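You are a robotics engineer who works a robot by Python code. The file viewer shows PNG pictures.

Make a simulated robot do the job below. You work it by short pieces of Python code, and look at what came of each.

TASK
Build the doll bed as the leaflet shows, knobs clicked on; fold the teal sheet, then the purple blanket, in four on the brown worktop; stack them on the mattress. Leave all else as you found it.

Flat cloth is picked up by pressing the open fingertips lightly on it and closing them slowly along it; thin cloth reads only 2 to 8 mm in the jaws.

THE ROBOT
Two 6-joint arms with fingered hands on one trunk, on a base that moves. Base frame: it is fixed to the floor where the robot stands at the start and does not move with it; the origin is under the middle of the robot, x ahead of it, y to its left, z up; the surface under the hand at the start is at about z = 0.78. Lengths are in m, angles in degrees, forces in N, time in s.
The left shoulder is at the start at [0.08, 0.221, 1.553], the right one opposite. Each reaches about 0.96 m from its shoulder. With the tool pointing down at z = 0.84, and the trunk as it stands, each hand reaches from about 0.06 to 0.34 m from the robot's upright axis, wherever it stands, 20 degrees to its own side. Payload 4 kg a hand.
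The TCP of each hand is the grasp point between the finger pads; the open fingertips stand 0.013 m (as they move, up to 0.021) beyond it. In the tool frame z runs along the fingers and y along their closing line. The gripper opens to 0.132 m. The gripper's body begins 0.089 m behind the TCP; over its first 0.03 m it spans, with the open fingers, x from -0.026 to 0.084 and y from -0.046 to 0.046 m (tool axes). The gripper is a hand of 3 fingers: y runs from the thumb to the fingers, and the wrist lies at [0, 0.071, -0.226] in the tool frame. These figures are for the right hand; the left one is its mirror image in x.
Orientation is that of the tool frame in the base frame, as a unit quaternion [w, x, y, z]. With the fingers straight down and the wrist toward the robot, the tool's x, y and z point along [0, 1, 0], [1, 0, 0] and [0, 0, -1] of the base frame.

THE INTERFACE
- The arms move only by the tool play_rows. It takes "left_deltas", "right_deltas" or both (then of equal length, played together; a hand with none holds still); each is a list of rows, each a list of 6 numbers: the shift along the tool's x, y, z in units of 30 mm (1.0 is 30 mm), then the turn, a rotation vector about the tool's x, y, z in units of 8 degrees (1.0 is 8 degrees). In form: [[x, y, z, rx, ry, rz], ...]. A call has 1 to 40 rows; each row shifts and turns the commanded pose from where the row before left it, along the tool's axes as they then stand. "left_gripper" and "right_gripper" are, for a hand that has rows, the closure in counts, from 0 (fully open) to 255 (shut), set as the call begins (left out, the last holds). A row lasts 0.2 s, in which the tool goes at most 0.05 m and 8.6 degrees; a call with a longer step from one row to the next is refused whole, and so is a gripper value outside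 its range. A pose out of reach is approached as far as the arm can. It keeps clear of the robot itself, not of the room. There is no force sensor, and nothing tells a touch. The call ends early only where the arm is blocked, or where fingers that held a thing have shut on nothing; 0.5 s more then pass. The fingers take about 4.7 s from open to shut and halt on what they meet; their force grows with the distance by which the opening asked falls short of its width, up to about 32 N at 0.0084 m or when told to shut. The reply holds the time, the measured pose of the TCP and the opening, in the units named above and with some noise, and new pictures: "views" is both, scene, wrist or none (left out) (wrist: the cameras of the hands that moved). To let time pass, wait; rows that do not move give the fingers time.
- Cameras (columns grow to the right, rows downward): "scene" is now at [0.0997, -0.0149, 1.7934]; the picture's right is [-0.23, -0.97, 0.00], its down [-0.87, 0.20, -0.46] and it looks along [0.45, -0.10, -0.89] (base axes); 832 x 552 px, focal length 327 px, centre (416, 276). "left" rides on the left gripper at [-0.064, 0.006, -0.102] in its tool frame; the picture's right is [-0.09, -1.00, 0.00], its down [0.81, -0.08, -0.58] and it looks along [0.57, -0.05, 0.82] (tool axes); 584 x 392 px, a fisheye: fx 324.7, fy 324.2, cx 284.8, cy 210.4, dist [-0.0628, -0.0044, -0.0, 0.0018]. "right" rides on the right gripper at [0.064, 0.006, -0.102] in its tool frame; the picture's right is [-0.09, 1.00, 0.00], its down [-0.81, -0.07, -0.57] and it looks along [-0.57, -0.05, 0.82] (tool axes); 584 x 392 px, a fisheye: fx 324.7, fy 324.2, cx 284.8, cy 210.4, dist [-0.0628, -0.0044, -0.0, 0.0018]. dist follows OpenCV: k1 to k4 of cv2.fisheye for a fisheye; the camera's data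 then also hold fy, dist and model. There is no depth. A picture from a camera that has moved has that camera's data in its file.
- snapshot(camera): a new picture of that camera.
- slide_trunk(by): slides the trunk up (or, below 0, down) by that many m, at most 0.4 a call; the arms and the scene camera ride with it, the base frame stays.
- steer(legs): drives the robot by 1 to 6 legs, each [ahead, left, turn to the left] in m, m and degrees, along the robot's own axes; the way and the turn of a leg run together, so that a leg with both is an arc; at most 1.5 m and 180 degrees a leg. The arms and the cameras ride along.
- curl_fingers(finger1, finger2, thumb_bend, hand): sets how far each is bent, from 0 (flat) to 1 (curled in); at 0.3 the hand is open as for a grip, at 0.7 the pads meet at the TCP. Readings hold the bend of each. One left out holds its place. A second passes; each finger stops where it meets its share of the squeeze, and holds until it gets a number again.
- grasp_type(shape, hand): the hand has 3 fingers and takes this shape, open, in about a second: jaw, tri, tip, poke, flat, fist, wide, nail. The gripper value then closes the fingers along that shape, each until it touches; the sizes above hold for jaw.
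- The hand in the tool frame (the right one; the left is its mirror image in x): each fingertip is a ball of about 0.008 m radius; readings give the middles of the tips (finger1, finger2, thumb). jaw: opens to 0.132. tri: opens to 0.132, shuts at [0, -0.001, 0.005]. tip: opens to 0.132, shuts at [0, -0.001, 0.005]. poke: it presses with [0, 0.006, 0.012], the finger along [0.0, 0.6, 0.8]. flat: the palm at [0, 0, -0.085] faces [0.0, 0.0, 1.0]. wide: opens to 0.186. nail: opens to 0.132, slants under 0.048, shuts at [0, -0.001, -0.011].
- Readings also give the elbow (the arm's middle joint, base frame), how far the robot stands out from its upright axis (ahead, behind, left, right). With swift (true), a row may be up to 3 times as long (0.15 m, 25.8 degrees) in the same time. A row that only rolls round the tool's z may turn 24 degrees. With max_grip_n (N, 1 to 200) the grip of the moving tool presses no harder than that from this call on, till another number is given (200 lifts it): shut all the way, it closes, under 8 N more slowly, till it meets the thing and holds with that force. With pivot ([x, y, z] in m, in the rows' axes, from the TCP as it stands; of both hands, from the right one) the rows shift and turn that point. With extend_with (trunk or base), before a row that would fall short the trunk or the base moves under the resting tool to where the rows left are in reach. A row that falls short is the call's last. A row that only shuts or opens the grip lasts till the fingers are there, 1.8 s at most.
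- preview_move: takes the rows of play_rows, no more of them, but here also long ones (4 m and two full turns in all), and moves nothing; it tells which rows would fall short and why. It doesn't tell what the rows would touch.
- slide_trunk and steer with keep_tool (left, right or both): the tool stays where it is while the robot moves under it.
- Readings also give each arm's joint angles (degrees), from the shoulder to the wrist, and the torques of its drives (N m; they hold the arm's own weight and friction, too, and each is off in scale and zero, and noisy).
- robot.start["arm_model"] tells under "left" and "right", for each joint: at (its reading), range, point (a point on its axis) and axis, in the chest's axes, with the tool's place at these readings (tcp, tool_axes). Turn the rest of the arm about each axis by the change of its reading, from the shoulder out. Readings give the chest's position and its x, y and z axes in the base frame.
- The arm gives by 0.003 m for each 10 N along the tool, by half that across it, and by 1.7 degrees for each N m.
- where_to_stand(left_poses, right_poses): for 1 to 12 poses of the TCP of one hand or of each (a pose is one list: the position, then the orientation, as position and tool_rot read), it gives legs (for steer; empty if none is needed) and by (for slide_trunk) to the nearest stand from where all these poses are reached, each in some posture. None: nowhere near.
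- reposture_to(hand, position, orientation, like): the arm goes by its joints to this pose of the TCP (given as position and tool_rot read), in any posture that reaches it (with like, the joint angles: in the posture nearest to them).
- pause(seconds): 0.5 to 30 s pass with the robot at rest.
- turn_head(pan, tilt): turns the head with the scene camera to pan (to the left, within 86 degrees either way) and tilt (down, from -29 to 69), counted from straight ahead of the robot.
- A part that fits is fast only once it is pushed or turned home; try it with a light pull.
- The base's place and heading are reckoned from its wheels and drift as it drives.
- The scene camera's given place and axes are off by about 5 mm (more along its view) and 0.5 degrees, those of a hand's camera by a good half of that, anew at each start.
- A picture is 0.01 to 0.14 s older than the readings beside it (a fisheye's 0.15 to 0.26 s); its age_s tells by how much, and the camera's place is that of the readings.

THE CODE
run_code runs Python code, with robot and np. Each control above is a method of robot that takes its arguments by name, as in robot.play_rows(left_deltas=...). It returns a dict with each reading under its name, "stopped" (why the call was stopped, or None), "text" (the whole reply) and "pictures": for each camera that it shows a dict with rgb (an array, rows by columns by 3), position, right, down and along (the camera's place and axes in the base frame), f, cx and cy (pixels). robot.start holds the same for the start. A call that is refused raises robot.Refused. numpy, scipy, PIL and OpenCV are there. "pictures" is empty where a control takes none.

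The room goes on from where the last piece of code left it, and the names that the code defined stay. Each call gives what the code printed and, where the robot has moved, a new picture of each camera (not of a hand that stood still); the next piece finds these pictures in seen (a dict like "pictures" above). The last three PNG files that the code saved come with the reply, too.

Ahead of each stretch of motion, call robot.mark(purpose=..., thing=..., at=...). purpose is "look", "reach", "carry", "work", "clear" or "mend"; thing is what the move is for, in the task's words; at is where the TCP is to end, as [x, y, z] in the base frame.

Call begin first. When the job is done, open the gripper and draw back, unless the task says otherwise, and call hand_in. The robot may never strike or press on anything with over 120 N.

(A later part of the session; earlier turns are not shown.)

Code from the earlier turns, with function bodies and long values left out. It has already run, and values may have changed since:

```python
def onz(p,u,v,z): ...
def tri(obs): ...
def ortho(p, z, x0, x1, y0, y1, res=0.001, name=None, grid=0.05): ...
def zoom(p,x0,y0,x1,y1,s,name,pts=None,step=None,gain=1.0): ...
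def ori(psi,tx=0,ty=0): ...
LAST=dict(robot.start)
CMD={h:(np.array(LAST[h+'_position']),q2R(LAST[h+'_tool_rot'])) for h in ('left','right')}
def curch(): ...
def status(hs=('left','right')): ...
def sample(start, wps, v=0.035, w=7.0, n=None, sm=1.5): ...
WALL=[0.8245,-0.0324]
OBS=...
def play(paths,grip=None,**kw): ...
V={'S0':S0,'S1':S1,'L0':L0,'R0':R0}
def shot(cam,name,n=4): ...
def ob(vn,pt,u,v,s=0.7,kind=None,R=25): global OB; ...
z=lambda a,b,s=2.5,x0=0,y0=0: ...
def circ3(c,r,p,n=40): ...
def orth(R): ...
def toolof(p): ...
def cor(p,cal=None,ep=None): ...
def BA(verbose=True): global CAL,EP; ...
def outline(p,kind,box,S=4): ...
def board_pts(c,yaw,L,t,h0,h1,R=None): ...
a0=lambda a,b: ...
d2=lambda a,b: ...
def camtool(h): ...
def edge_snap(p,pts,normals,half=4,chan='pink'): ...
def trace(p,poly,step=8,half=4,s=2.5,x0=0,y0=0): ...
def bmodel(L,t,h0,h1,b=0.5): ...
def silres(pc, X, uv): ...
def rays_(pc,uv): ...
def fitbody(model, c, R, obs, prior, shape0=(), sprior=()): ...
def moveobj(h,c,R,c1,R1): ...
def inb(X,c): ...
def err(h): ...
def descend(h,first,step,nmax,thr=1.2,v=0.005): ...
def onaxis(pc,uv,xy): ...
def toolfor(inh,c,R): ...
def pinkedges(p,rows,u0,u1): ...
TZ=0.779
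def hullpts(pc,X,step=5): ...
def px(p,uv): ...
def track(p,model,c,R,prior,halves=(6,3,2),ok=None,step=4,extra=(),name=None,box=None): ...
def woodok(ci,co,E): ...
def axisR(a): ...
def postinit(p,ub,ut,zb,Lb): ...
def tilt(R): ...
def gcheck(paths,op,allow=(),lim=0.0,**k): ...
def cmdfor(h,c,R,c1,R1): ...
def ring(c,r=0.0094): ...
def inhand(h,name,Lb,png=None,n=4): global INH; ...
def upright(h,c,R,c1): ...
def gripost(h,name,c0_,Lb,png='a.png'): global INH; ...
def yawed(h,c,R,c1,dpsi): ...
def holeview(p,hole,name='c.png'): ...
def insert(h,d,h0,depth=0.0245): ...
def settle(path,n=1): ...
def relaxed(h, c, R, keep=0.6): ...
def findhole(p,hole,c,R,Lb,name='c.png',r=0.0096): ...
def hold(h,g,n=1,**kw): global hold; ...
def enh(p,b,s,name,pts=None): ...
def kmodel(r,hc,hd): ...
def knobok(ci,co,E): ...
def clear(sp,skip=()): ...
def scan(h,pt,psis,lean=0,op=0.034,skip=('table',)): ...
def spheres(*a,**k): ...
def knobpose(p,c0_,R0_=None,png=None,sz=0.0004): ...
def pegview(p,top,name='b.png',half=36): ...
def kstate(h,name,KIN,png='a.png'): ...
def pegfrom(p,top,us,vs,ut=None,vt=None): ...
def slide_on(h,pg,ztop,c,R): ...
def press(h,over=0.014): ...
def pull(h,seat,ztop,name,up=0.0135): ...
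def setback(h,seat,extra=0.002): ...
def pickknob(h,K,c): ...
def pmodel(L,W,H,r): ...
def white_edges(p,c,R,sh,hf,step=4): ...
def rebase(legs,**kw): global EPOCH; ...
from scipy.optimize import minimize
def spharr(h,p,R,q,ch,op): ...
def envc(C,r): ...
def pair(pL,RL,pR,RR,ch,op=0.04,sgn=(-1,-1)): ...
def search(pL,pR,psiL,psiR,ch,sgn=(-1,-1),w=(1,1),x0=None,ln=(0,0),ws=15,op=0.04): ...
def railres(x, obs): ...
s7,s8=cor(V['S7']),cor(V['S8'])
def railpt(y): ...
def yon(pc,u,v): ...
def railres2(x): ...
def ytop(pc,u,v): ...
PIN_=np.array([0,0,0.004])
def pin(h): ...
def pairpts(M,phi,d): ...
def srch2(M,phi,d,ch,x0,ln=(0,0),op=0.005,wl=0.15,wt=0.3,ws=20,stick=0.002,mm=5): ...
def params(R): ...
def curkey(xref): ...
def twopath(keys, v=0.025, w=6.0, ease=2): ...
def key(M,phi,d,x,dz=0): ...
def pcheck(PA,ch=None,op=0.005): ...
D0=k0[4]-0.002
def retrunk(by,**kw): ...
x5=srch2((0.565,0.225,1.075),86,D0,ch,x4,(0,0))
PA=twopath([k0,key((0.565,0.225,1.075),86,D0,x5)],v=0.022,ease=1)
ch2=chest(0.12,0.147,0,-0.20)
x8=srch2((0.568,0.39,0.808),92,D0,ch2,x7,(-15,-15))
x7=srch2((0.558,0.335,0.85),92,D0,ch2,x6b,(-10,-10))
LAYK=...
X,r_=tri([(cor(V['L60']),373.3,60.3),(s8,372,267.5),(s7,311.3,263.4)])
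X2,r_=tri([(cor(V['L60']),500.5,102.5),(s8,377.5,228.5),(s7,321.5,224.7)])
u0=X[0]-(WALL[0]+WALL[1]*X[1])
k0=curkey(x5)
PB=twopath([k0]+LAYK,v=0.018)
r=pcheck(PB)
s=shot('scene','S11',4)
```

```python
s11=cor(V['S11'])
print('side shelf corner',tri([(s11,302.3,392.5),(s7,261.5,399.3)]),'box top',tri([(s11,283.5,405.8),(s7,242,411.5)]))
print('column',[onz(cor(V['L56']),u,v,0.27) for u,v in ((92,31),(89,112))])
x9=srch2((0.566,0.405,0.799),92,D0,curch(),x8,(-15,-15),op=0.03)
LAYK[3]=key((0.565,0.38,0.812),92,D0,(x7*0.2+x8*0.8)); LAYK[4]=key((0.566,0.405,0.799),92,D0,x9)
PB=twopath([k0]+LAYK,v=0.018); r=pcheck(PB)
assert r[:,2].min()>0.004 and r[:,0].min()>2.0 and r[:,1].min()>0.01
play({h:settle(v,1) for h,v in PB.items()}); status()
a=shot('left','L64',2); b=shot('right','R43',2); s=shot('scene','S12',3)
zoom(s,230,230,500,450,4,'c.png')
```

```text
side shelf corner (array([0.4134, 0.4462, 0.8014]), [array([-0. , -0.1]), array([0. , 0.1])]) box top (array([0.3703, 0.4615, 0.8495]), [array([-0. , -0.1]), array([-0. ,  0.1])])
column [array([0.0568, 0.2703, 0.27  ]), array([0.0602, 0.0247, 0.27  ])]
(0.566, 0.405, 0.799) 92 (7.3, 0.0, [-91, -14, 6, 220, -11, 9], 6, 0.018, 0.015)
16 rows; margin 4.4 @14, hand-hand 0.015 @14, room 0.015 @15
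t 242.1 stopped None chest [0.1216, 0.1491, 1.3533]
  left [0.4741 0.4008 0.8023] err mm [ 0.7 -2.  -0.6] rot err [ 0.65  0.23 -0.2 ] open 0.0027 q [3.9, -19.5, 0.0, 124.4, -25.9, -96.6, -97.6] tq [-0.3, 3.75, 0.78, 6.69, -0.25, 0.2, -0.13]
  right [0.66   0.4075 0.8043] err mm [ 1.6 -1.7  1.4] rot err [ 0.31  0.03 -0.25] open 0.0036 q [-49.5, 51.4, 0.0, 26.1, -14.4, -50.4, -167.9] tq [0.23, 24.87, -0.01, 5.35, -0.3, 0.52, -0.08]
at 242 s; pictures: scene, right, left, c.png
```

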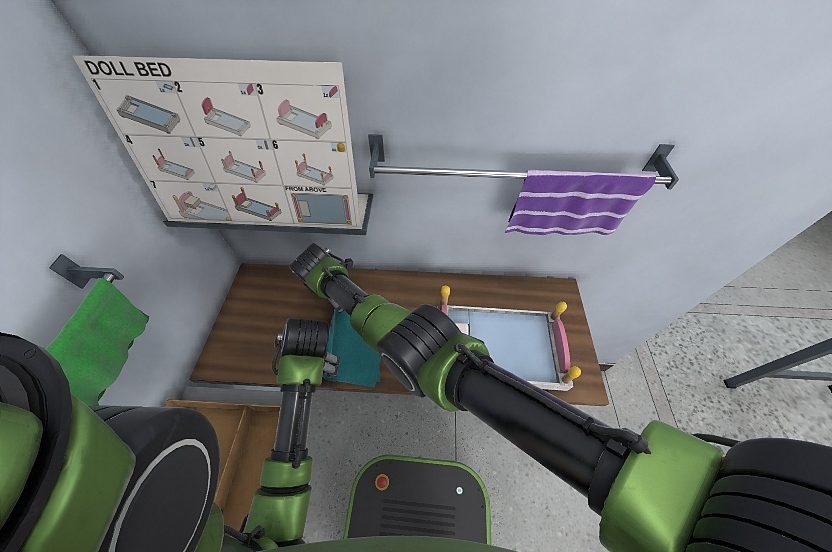

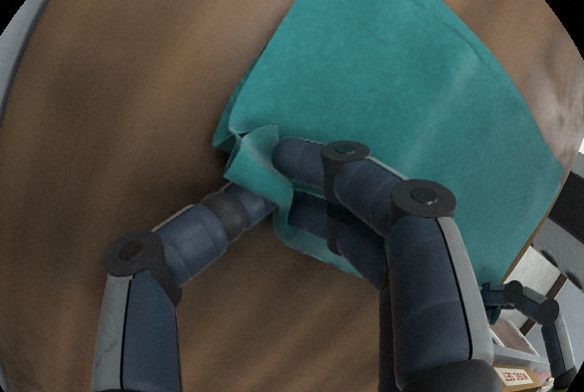

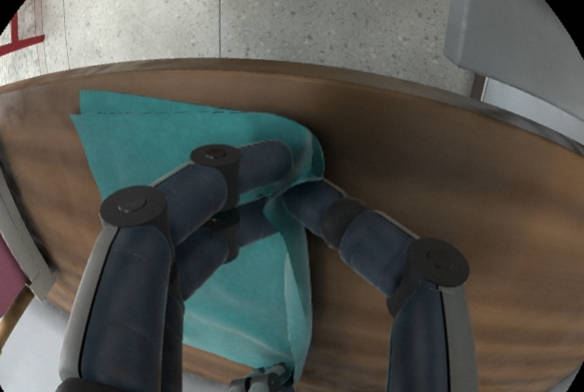

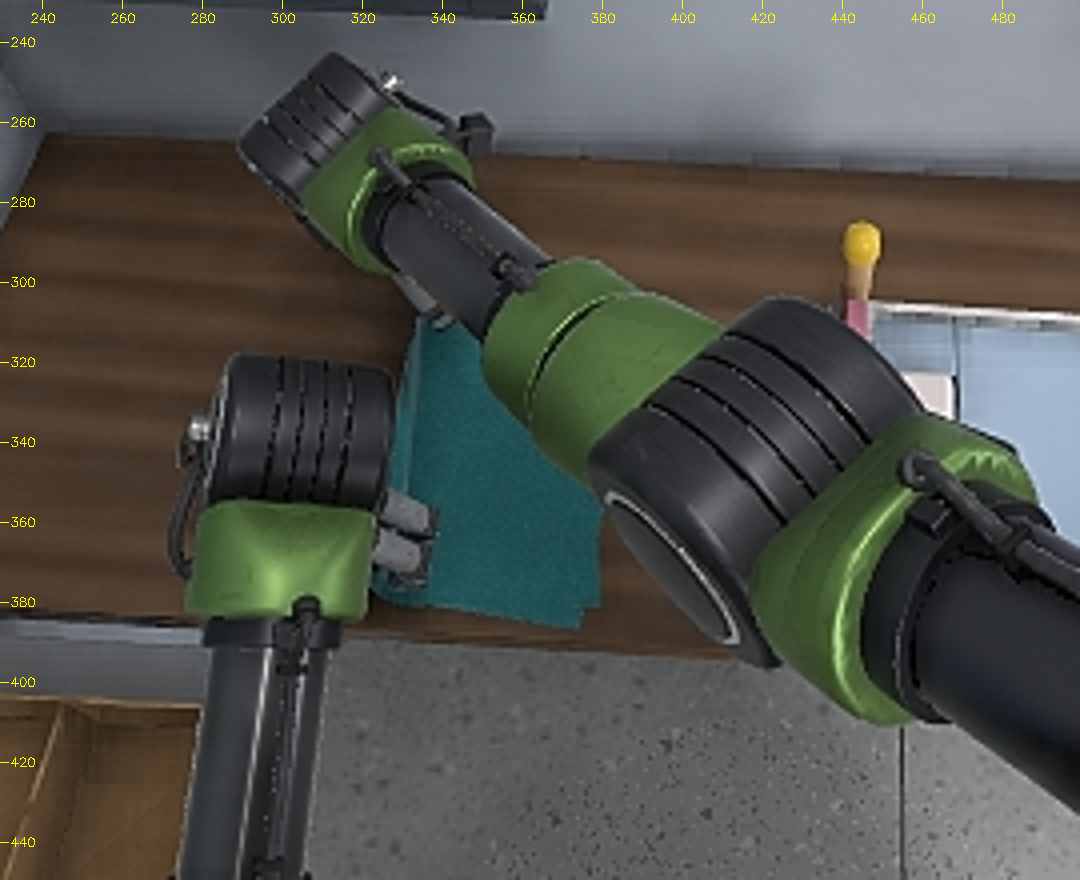

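```python
robot.mark(purpose='carry',thing='teal sheet along the worktop',at=[0.474,0.516,0.802])
rebase([[0,0.115,0]]); status()
a=shot('left','L65',2); b=shot('right','R44',2); s=shot('scene','S13',3)
ortho(cor(a),TZ+0.002,0.42,0.72,0.33,0.58,0.0004,'a.png',0.02); ortho(cor(b),TZ+0.002,0.42,0.72,0.33,0.58,0.0004,'b.png',0.02)
```

```text
None [0.1218, 0.2589, 0.1] [0.1219, 0.2601, 1.3532]
t 244.1 stopped None chest [0.1219, 0.2601, 1.3532]
  left [0.4741 0.5115 0.8026] err mm [ 0.7 -2.  -0.6] rot err [ 0.6   0.25 -0.25] open 0.0027 q [4.1, -19.5, 0.0, 124.4, -25.5, -96.6, -97.7] tq [-0.72, 3.81, 0.21, 6.62, -0.1, 0.42, -0.12]
  right [0.6602 0.519  0.8044] err mm [ 1.5 -1.6  1.4] rot err [ 0.32  0.14 -0.3 ] open 0.0036 q [-49.5, 51.4, 0.0, 26.1, -14.4, -50.4, -167.9] tq [-0.11, 24.96, -0.73, 5.98, -0.42, 0.65, 0.06]
at 244 s; pictures: scene, right, left, a.png, b.png
```

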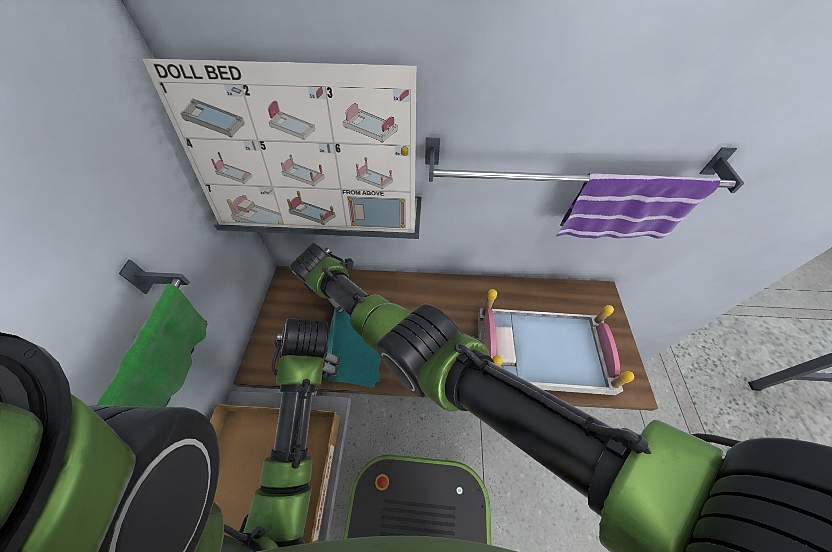

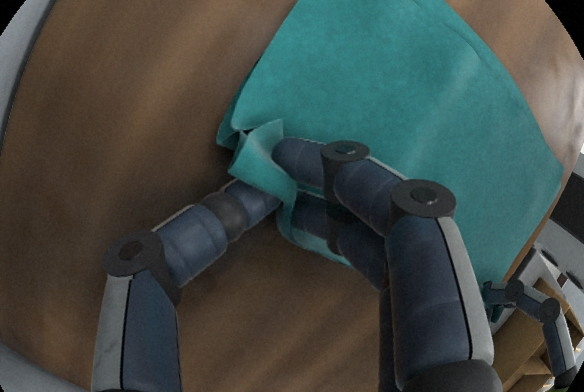

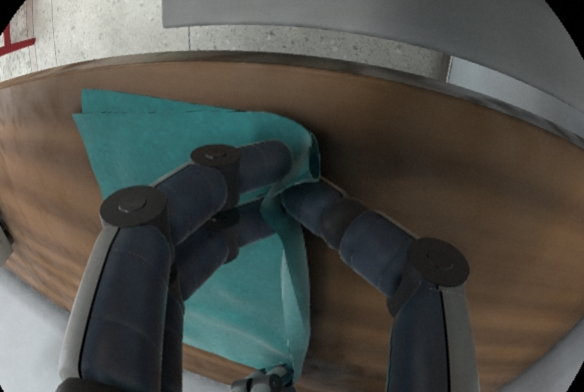

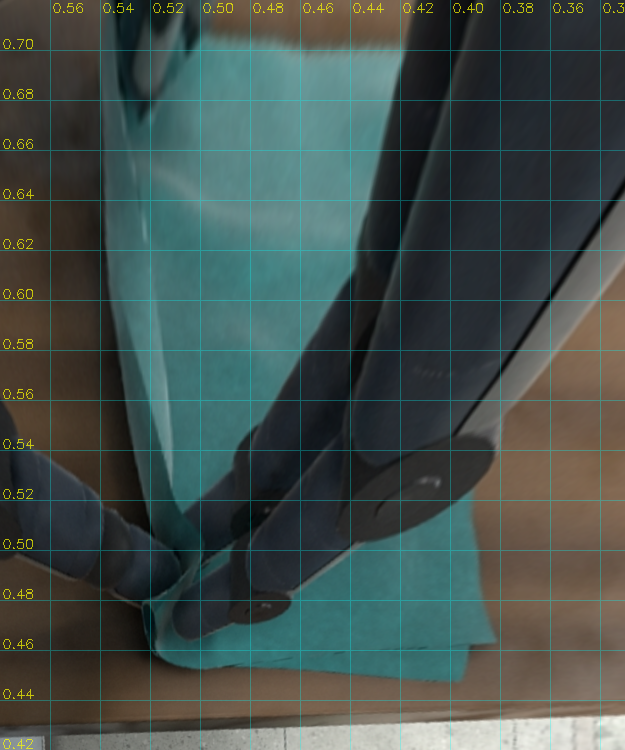

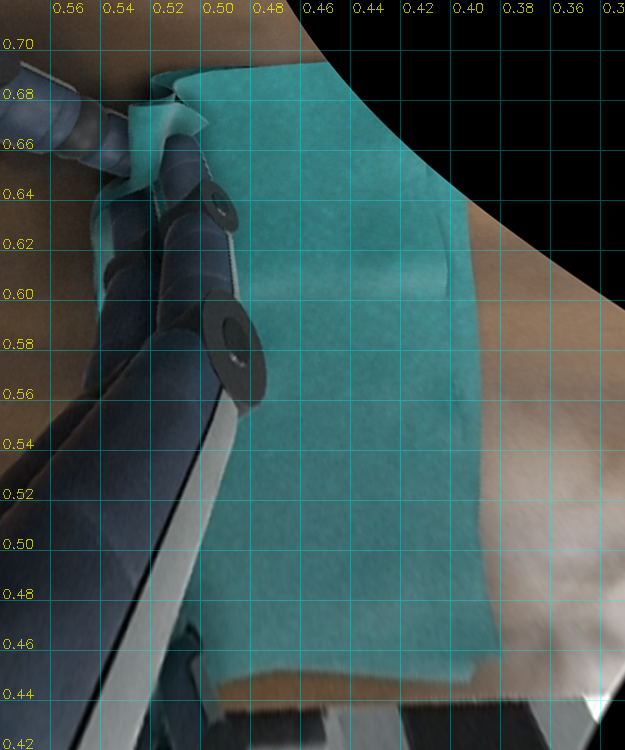

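```python
robot.mark(purpose='clear',thing='teal sheet',at=[0.474,0.52,0.83])
PA={}
for h in ('left','right'):
    P,Q=CMD[h]; dy=0.012 if h=='left' else 0.004
    PA[h]=[(P,Q),(P,Q),(P+[0,dy*0.3,0.002],Q),(P+[0,dy*0.7,0.008],Q),(P+[0,dy,0.018],Q),(P+[0,dy,0.026],Q),(P+[0,dy,0.03],Q),(P+[0,dy,0.03],Q)]
pcheck(PA,op=0.04)
play(PA,grip={'left':170,'right':170}); print(LAST['left_opening'],LAST['right_opening'])
a=shot('left','L66',2); b=shot('right','R45',2); s=shot('scene','S14',3)
ortho(cor(a),TZ+0.002,0.42,0.72,0.33,0.58,0.0004,'a.png',0.02); ortho(cor(b),TZ+0.002,0.42,0.72,0.33,0.58,0.0004,'b.png',0.02)
```

```text
8 rows; margin 2.4 @6, hand-hand 0.016 @6, room 0.003 @6
0.0441 0.042
at 247 s; pictures: scene, right, left, a.png, b.png
```

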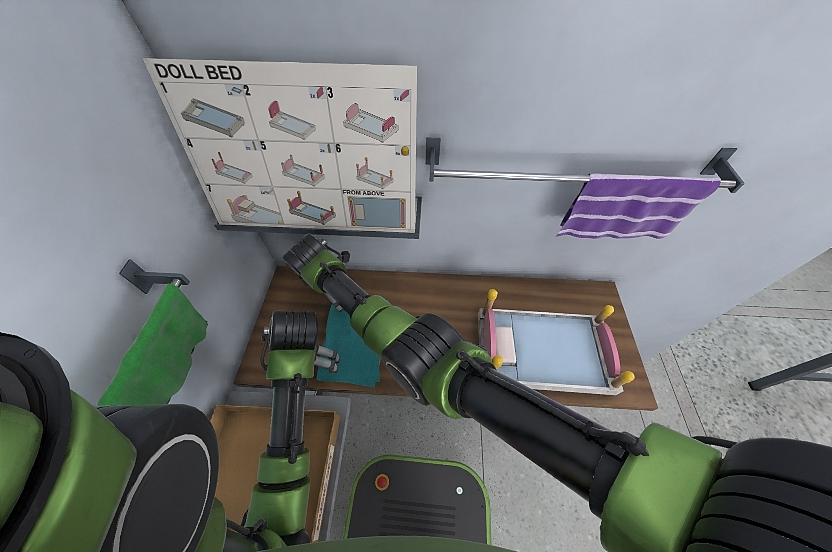

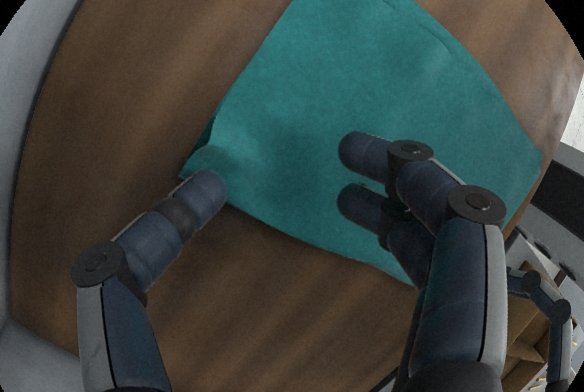

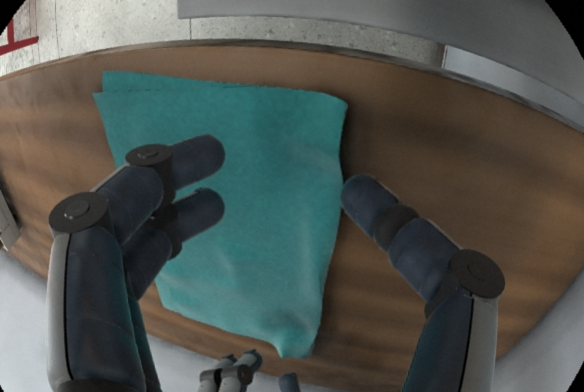

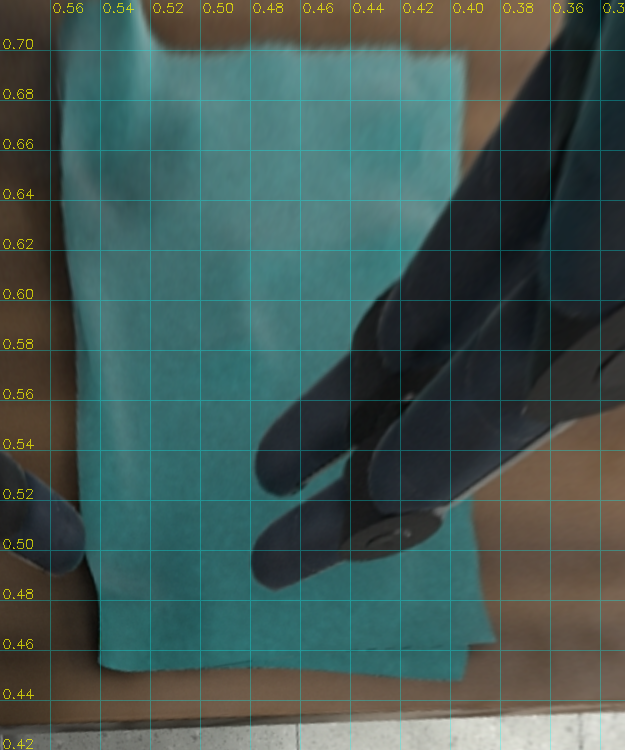

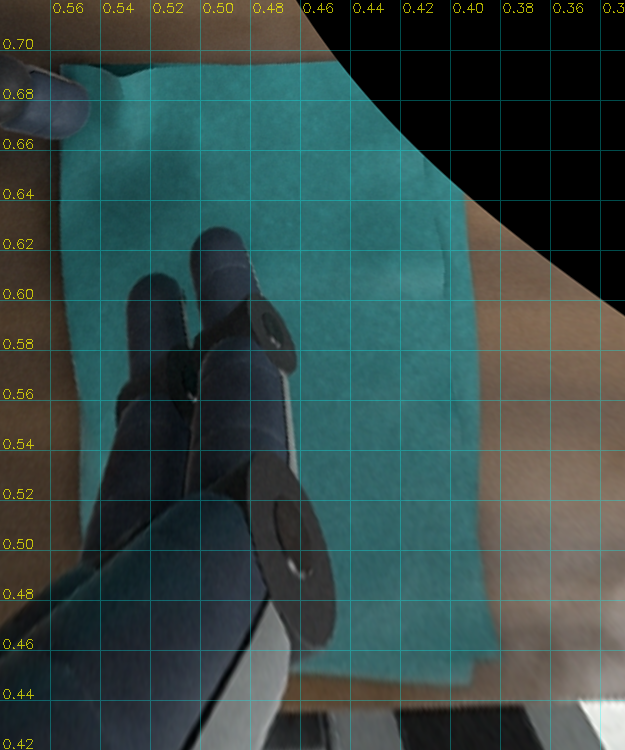

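```python
def srch3(a,b,ch,x0,psi=(-180,180),ln=(0,0),op=0.035,wl=1,wt=1,ws=15,stick=0.0,mm=4,hhm=0.014,enm=0.012):
    x0=np.array(x0,float); a=np.array(a); b=np.array(b)
    def f(x,show=False):
        RL,RR=ori(*x[:3]),ori(*x[3:]); m,hh,en=pair(a-RL@PIN_,RL,b-RR@PIN_,RR,ch,op=op)
        c=((x[0]-psi[0])/ws)**2+((x[3]-psi[1])/ws)**2+((x[1]-ln[0])**2+(x[4]-ln[1])**2)/36*wl+(x[2]**2+x[5]**2)/100*wt+stick*((x-x0)**2).sum()
        pen=max(0,mm+1-m)**2/2+(max(0,hhm-hh)*500)**2+(max(0,enm-en)*500)**2
        if show: return round(float(c),1),round(float(pen),1),np.round(x,1).tolist(),round(m),round(float(hh),3),round(float(en),3)
        return c+pen
    x=x0
    for k in range(2):
        x=minimize(f,x,method='Nelder-Mead',options=dict(maxfev=300,initial_simplex=x+np.vstack([np.zeros(6),np.diag([10,5,7,-8,5,-7])*(1-1.5*k)]))).x
    print(a,b,f(x,True)); return x
ch=curch()
aP=np.array([0.682,0.531,TZ+0.008]); bP=np.array([0.682,0.419,TZ+0.008])
xp=srch3(aP,bP,ch,[-165,0,2,183,0,-4],ln=(-1,-1),wl=6,wt=3)
xm=srch3([0.575,0.527,0.89],[0.575,0.415,0.89],ch,xp,ln=(5,5),op=0.005)
xe=srch3([0.47,0.52,0.80],[0.47,0.412,0.80],ch,xm,ln=(20,20),op=0.03,wl=0.3)
def pose_(pt,x): R_=ori(*x); return (np.array(pt)-R_@PIN_,R_)
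hv=np.array([0,0,0.025])
PL,QL=CMD['left']; PR,QR=CMD['right']
pr=sample(CMD['right'],[(PR+[-0.008,-0.03,-0.003],ori(212,-6,5)),pose_(bP+hv+[-0.005,0.005,0],xp[3:]),pose_(bP+hv,xp[3:])],v=0.025,w=7)
pl=sample(CMD['left'],[(PL+[0.04,0.03,0.005],ori(-115,-8,8)),pose_(aP+hv+[-0.06,0.025,0.005],[-152,0,4]),pose_(aP+hv,xp[:3])],v=0.028,w=7.5)
n=max(len(pl),len(pr)); PA={'left':pl+[pl[-1]]*(n-len(pl)),'right':pr+[pr[-1]]*(n-len(pr))}
print(np.round(pcheck(PA,op=0.04),3))
```

```text
[0.682 0.531 0.787] [0.682 0.419 0.787] (2.1, 0.0, [-163.3, -1.1, 2.7, 187.0, -0.9, -3.7], 5, 0.014, 0.023)
[0.575 0.527 0.89 ] [0.575 0.415 0.89 ] (2.0, 0.0, [-161.6, 5.1, 3.1, 185.0, 5.2, -5.7], 5, 0.014, 0.077)
[0.47 0.52 0.8 ] [0.47  0.412 0.8  ] (1.2, 0.0, [-171.9, 21.7, -2.5, 189.3, 20.6, -6.4], 5, 0.014, 0.177)
13 rows; margin 3.4 @0, hand-hand 0.014 @12, room 0.007 @0
[[ 3.381  0.015  0.007]
 [ 6.86   0.018  0.015]
 [11.44   0.033  0.019]
 [16.366  0.044  0.018]
 [21.36   0.048  0.017]
 [26.003  0.051  0.017]
 [28.725  0.056  0.015]
 [24.347  0.054  0.012]
 [17.844  0.047  0.012]
 [12.36   0.038  0.012]
 [ 8.709  0.026  0.012]
 [ 5.649  0.016  0.012]
 [ 4.405  0.014  0.01 ]]
at 247 s; pictures: none, as the robot has not moved
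```

```python
hv=np.array([0,0,0.019])
pr=sample(CMD['right'],[(PR+[-0.008,-0.03,-0.003],ori(212,-6,5)),pose_(bP+hv+[-0.005,0.003,0],xp[3:]),pose_(bP+hv,xp[3:])],v=0.025,w=7)
pl=sample(CMD['left'],[(PL+[0.04,0.03,0.005],ori(-115,-8,8)),pose_(aP+hv+[-0.06,0.025,0.005],[-152,0,4]),pose_(aP+hv,xp[:3])],v=0.028,w=7.5)
n=max(len(pl),len(pr))+2; PA={'left':pl+[pl[-1]]*(n-len(pl)),'right':pr+[pr[-1]]*(n-len(pr))}
pcheck(PA,op=0.04)
robot.mark(purpose='reach',thing='far corners of the teal sheet',at=[float(x) for x in aP])
play(PA,grip={'left':185,'right':185}); status()
a=shot('left','L67',3); b=shot('right','R46',3)
ortho(cor(a),TZ+0.002,0.58,0.74,0.37,0.59,0.00025,'a.png',0.01); ortho(cor(b),TZ+0.002,0.58,0.74,0.37,0.59,0.00025,'b.png',0.01)
```

```text
15 rows; margin 3.4 @0, hand-hand 0.014 @12, room 0.006 @0
t 249.8 stopped None chest [0.1226, 0.2602, 1.3532]
  left [0.6829 0.529  0.8085] err mm [ 0.9 -2.2 -1.5] rot err [ 0.56  0.28 -0.04] open 0.0357 q [5.1, 6.0, 0.0, 99.1, -6.3, -66.6, -167.2] tq [-1.28, 12.63, 0.21, 6.94, -0.14, 0.51, -0.03]
  right [0.6826 0.4175 0.8113] err mm [ 0.5 -1.3  1.3] rot err [ 0.21  0.08 -0.12] open 0.037 q [-40.5, 26.8, 0.0, 70.0, -20.1, -62.7, -141.2] tq [1.02, 19.22, -0.48, 5.85, -0.32, 0.64, -0.16]
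at 250 s; pictures: scene, right, left, a.png, b.png
```

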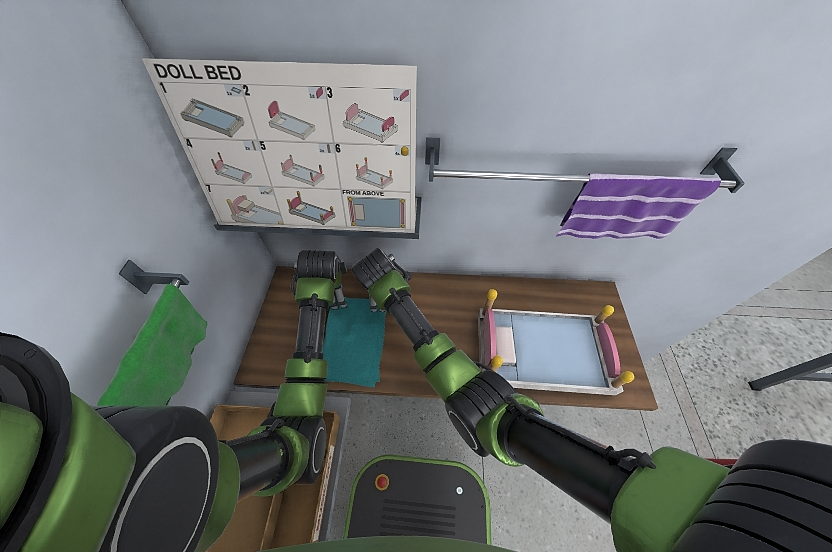

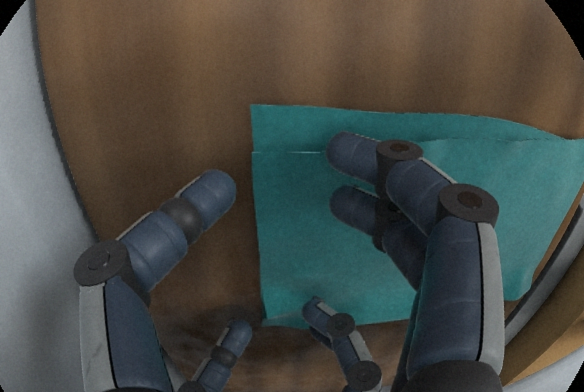

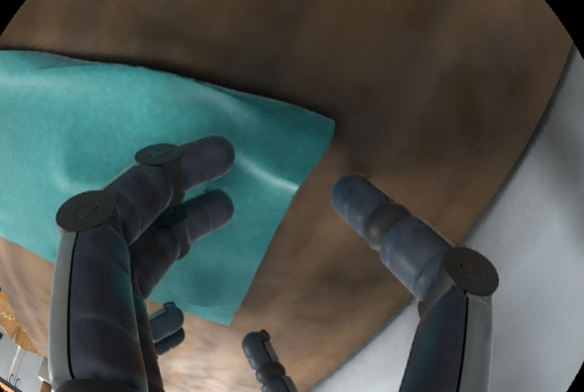

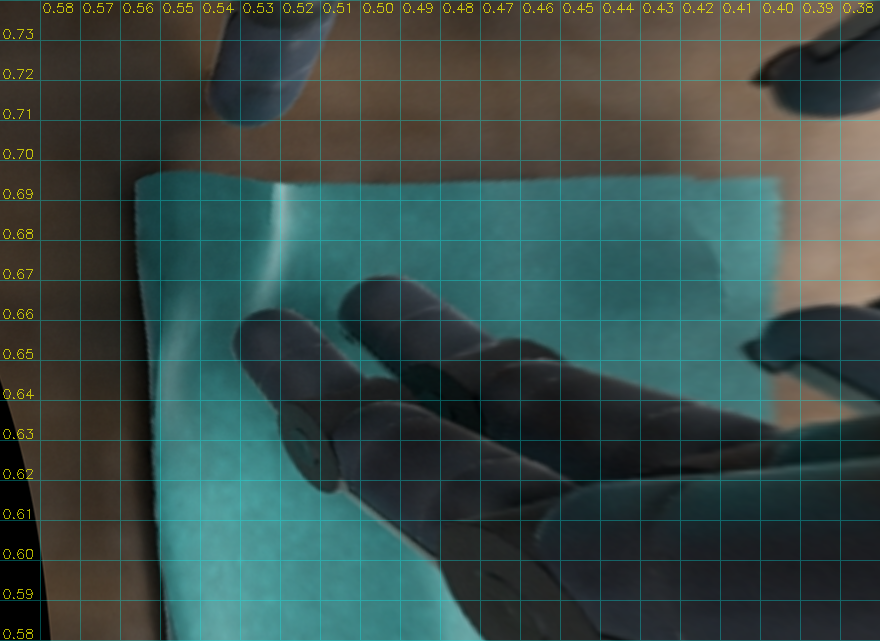

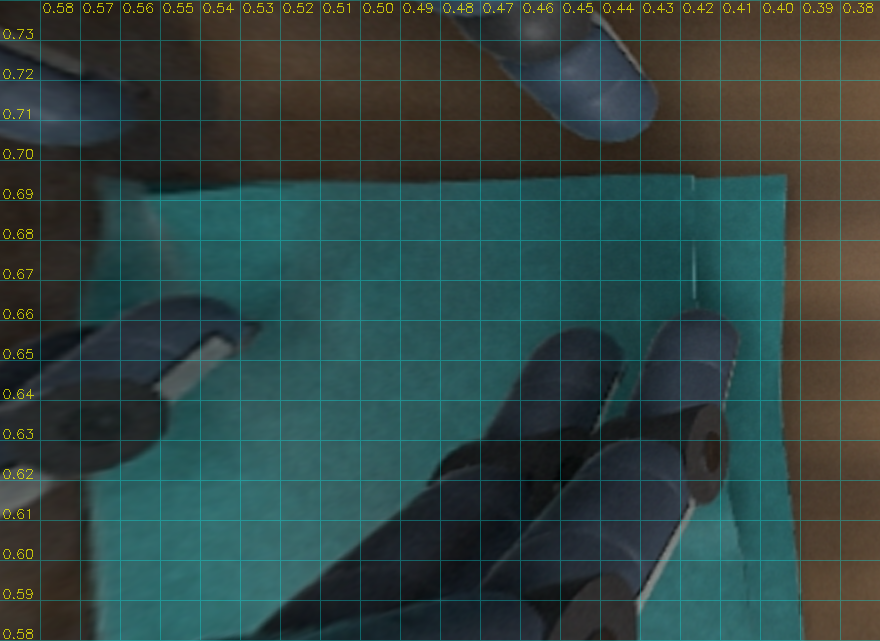

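```python
tipsR=np.array(LAST['right_fingertips']); print(tipsR)
eR=err('right')[0]/1000
Rs=ori(187,2,-10); f1=tipsR[0]
print(Rs@tipsR.T)
s0=np.array([0.660,0.430,TZ+0.0088])-Rs@f1-eR; s1=s0+[0.0,-0.024,0]
pr=sample(CMD['right'],[(s0+[0,0,0.008],Rs,0.012),(s0,Rs,0.005)],sm=0.8)+sample((s0,Rs),[(s1,Rs,0.005)],sm=1)
pr=settle(pr,1)
pcheck({'left':[CMD['left']]*len(pr),'right':pr},op=0.036)
robot.mark(purpose='work',thing='smooth the top layer of the teal sheet into line',at=[float(x) for x in s1])
play({'right':pr}); print(err('right'),LAST['right_fingertips'])
a=shot('left','L68',3); b=shot('right','R47',3)
ortho(cor(a),TZ+0.002,0.58,0.74,0.35,0.59,0.00025,'a.png',0.01); ortho(cor(b),TZ+0.002,0.44,0.72,0.35,0.59,0.0003,'b.png',0.01)
```

```text
[[ 0.0121  0.0263  0.0044]
 [-0.0124  0.0258  0.0046]
 [-0.0001 -0.0275  0.0043]]
[[-0.0245 -0.0271  0.0273]
 [-0.0142  0.0098  0.0042]
 [-0.0073 -0.0033 -0.0033]]
12 rows; margin 4.4 @0, hand-hand 0.013 @1, room 0.012 @0
(array([ 1.6, -0.9,  1.9]), array([ 0.1 ,  0.21, -0.16])) [[0.0122, 0.0252, 0.0056], [-0.0124, 0.0258, 0.0046], [-0.0001, -0.0275, 0.0043]]
at 253 s; pictures: scene, right, a.png, b.png
```

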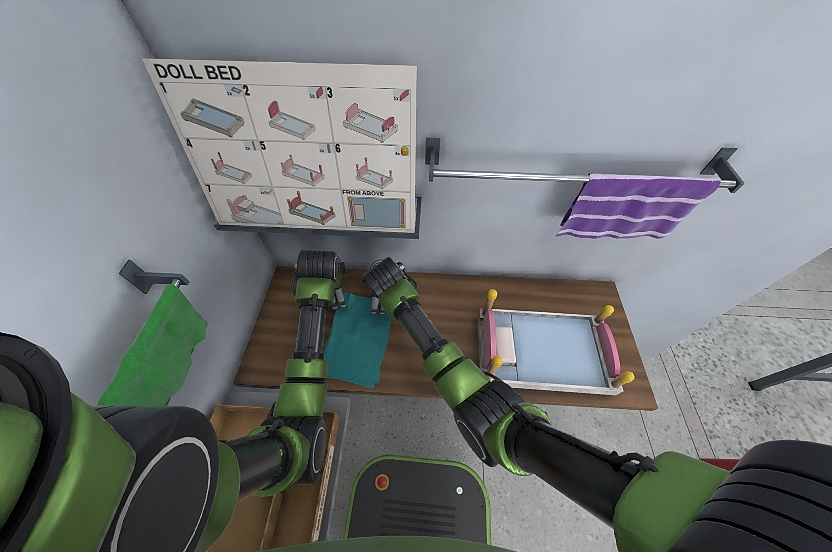

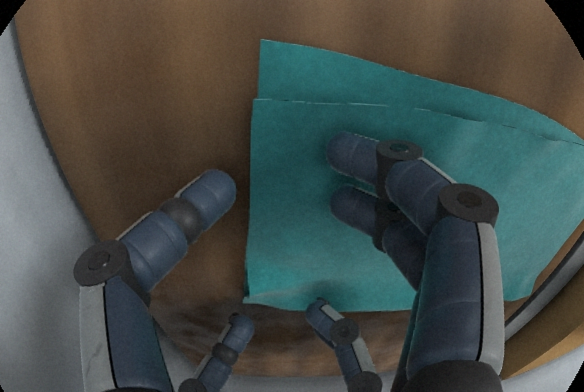

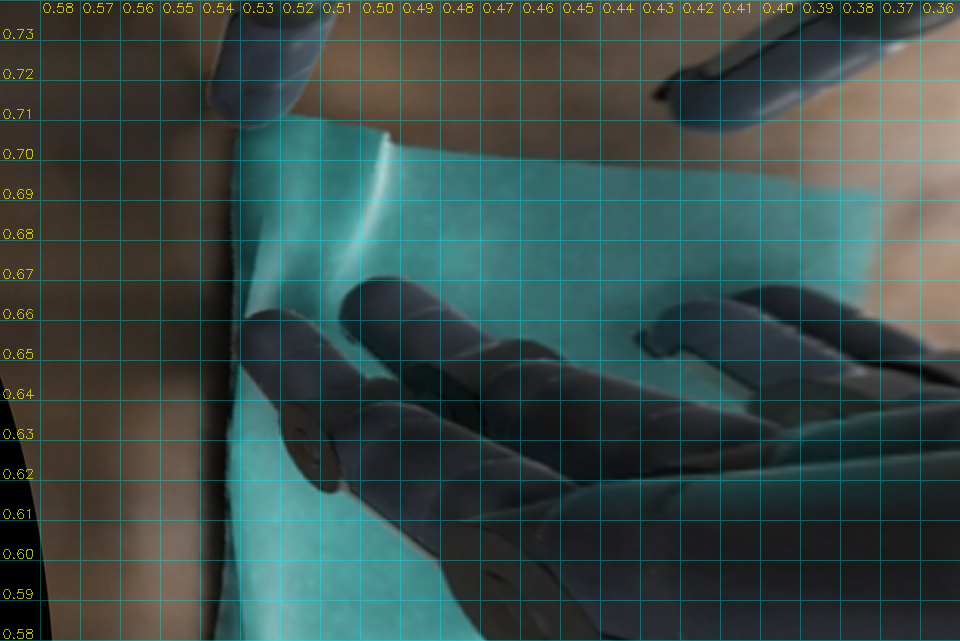

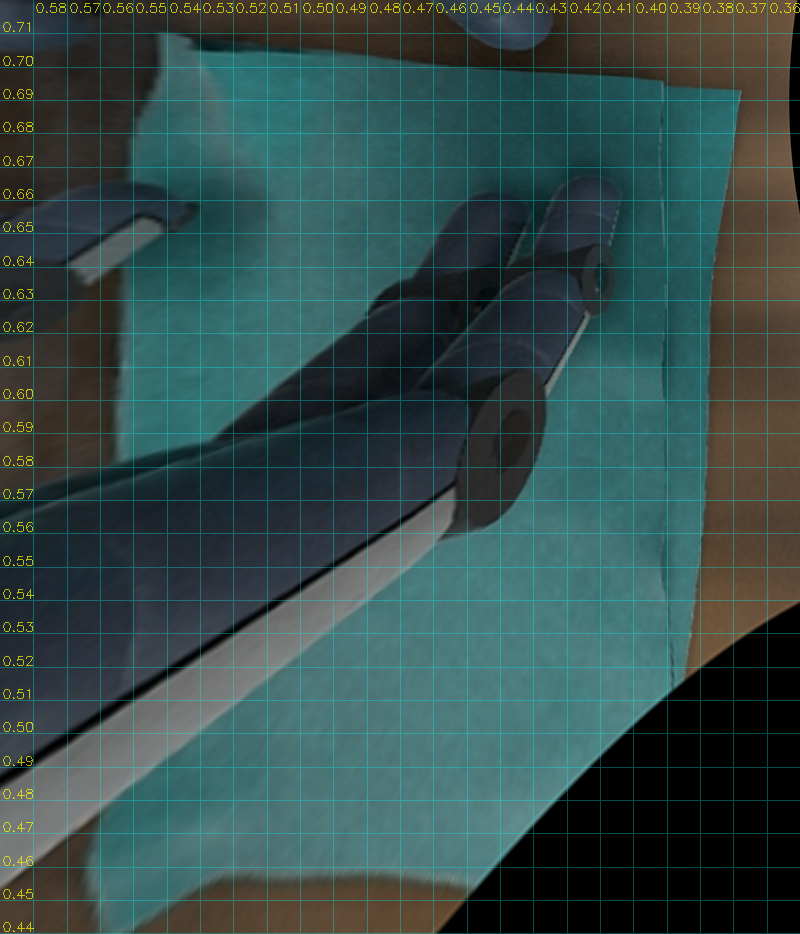

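```python
ch=curch()
aP=np.array([0.692,0.515,TZ+0.008]); bP=np.array([0.683,0.404,TZ+0.008])
xp=srch3(aP,bP,ch,xp,psi=(-186,174),ln=(-1,-1),wl=8,wt=4,hhm=0.012)
def press_pose(h,pt,x,zc=0.0082):
    R_=ori(*x); T=np.array(LAST[h+'_fingertips'])@R_.T; P=np.array(pt)-R_@PIN_
    P[2]=TZ+zc-(T[2,2]+T[:2,2].mean())/2; print(h,'tip heights mm',np.round((P[2]+T[:,2]-TZ)*1000,1)); return P,R_
eL=err('left')[0]/1000; eR=np.array([0.001,-0.001,0.0013])
gl=press_pose('left',aP,xp[:3]); gr=press_pose('right',bP,xp[3:]); gl=(gl[0]-eL,gl[1]); gr=(gr[0]-eR,gr[1])
PR,QR=CMD['right']
pr=sample(CMD['right'],[(PR+[0,0,0.005],QR,0.005),(gr[0]+[0,0,0.006],gr[1],0.008),(gr[0],gr[1],0.004)],w=4,sm=0.8)
pl=sample(CMD['left'],[(gl[0]+[0,0,0.012],gl[1],0.008),(gl[0],gl[1],0.004)],sm=0.8,n=len(pr))
print(np.round(pcheck({'left':pl,'right':pr},op=0.036),3))
robot.mark(purpose='reach',thing='far corners of the teal sheet',at=[float(x) for x in gl[0]])
play({'left':pl,'right':pr}); print(err('left'),err('right'),LAST['left_fingertips'],LAST['right_fingertips'])
hold(['left','right'],255,3,max_grip_n=6); print(LAST['time'],LAST['stopped'],LAST['left_opening'],LAST['right_opening'],LAST['left_fingertips'],LAST['right_fingertips'],err('left'),err('right'))
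a=shot('left','L69',2); b=shot('right','R48',2)
zoom(a,150,40,420,300,4,'a.png',gain=1.3); zoom(b,150,20,420,280,4,'b.png',gain=1.5)
```

```text
[0.692 0.515 0.787] [0.683 0.404 0.787] (3.2, 0.0, [-165.3, -1.1, 2.7, 183.5, -0.9, -3.7], 5, 0.012, 0.016)
left tip heights mm [7.5 8.6 8.4]
right tip heights mm [6.9 9.5 8.2]
6 rows; margin 4.4 @1, hand-hand 0.012 @5, room 0.008 @2
[[4.448 0.034 0.011]
 [4.437 0.026 0.009]
 [4.448 0.017 0.008]
 [4.514 0.012 0.01 ]
 [4.582 0.012 0.013]
 [4.623 0.012 0.015]]
(array([ 1.3, -0.7, -0.2]), array([ 0.61,  0.2 , -0.16])) (array([ 0.9, -1.2,  3.4]), array([ 0.36, -0.12, -0.41])) [[-0.0121, 0.0271, 0.0052], [0.0121, 0.0263, 0.0053], [0.0002, -0.0266, 0.0039]] [[0.0119, 0.0252, 0.0055], [-0.0124, 0.0258, 0.0046], [-0.0001, -0.0275, 0.0043]]
256.9 None 0.0 0.0 [[-0.0123, 0.0097, 0.0049], [0.0125, 0.0047, 0.0054], [-0.0008, -0.0061, 0.003]] [[0.0122, 0.0077, 0.0066], [-0.0126, 0.0047, 0.0065], [0.0001, -0.0083, 0.0048]] (array([ 2.2, -0.8,  0.4]), array([ 0.47,  0.27, -0.13])) (array([ 2. , -0.8,  4.5]), array([ 0.46, -0.33, -0.45]))
at 257 s; pictures: scene, right, left, a.png, b.png
```

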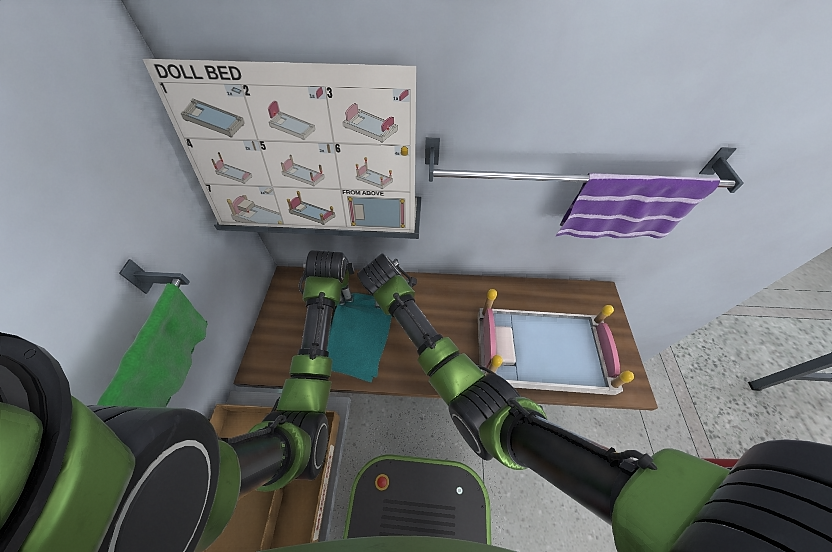

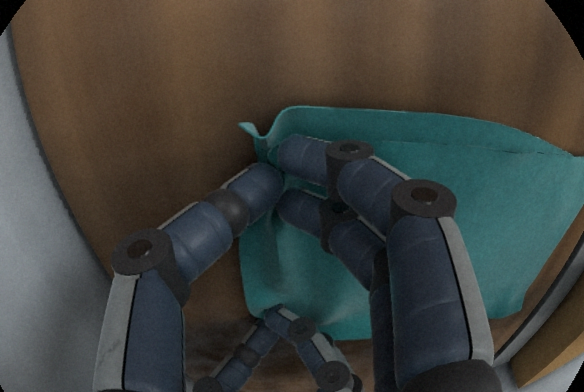

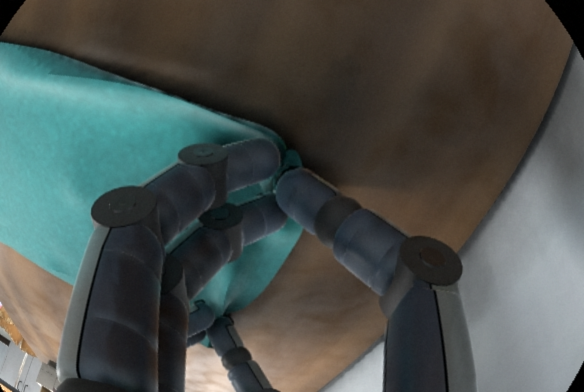

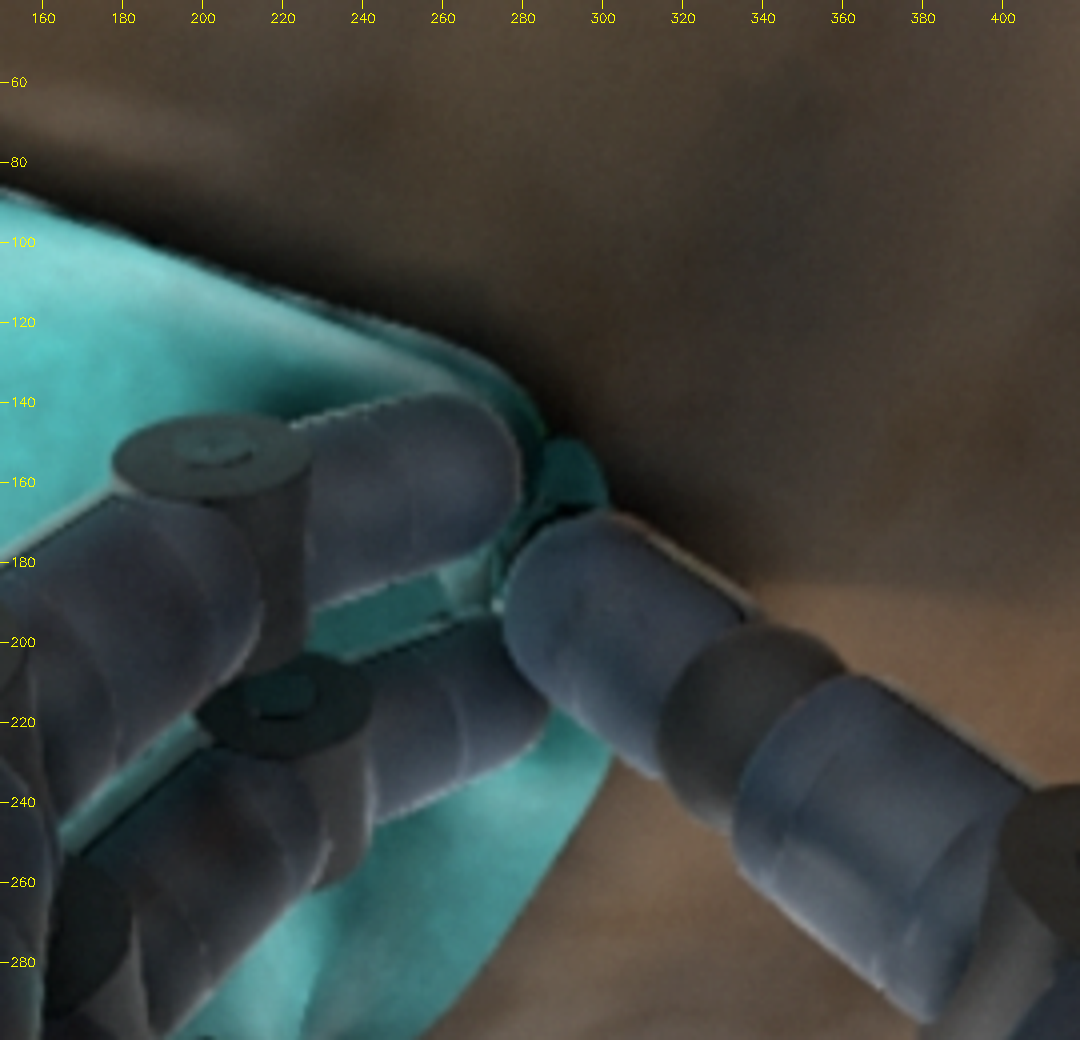

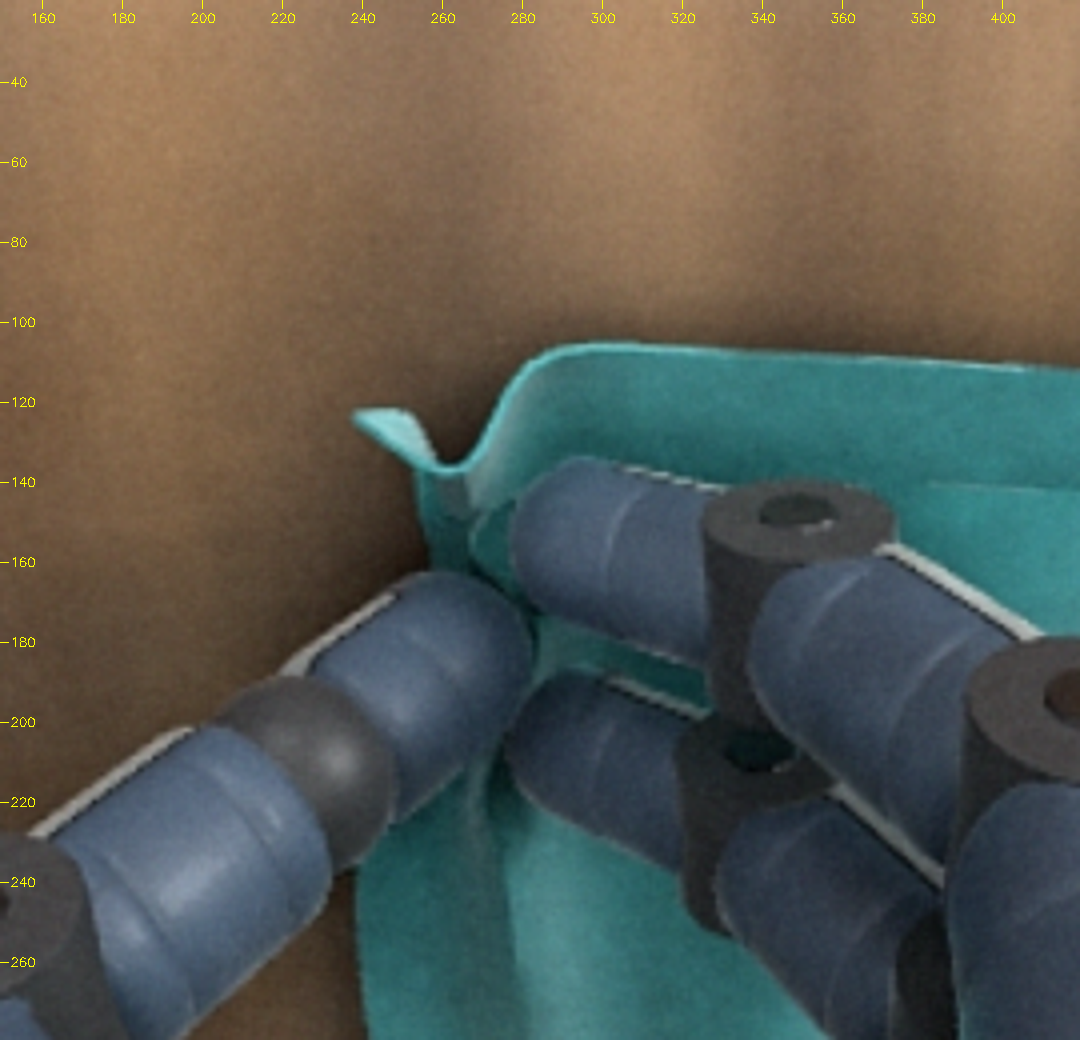

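```python
s=shot('scene','S15',6); ortho(cor(s),TZ+0.002,0.42,0.74,0.33,0.59,0.0004,'c.png',0.02)
robot.mark(purpose='work',thing='fold the teal sheet in four',at=[0.49,0.52,0.80])
PA={}
for h in ('left','right'):
    P,Q=CMD[h]; PA[h]=settle(sample(CMD[h],[(P+[-0.004,0,0.012],Q,0.006),(P+[-0.03,0.002,0.04],Q,0.012)],sm=1),1)
pcheck(PA)
play(PA); print(LAST['stopped'],LAST['left_opening'],LAST['right_opening'],LAST['left_fingertips'],LAST['right_fingertips'])
a=shot('left','L70',2); b=shot('right','R49',2)
zoom(a,100,40,420,392,3,'a.png',gain=1.3); zoom(b,150,20,520,372,3,'b.png',gain=1.5)
```

```text
8 rows; margin 3.3 @6, hand-hand 0.012 @0, room 0.011 @2
None 0.0 0.0 [[-0.0115, 0.0073, 0.005], [0.0115, 0.0033, 0.0053], [-0.0008, -0.0061, 0.003]] [[0.012, 0.005, 0.0057], [-0.0119, 0.006, 0.0054], [-0.0001, -0.0054, 0.0045]]
at 259 s; pictures: scene, right, left, c.png, a.png, b.png
```

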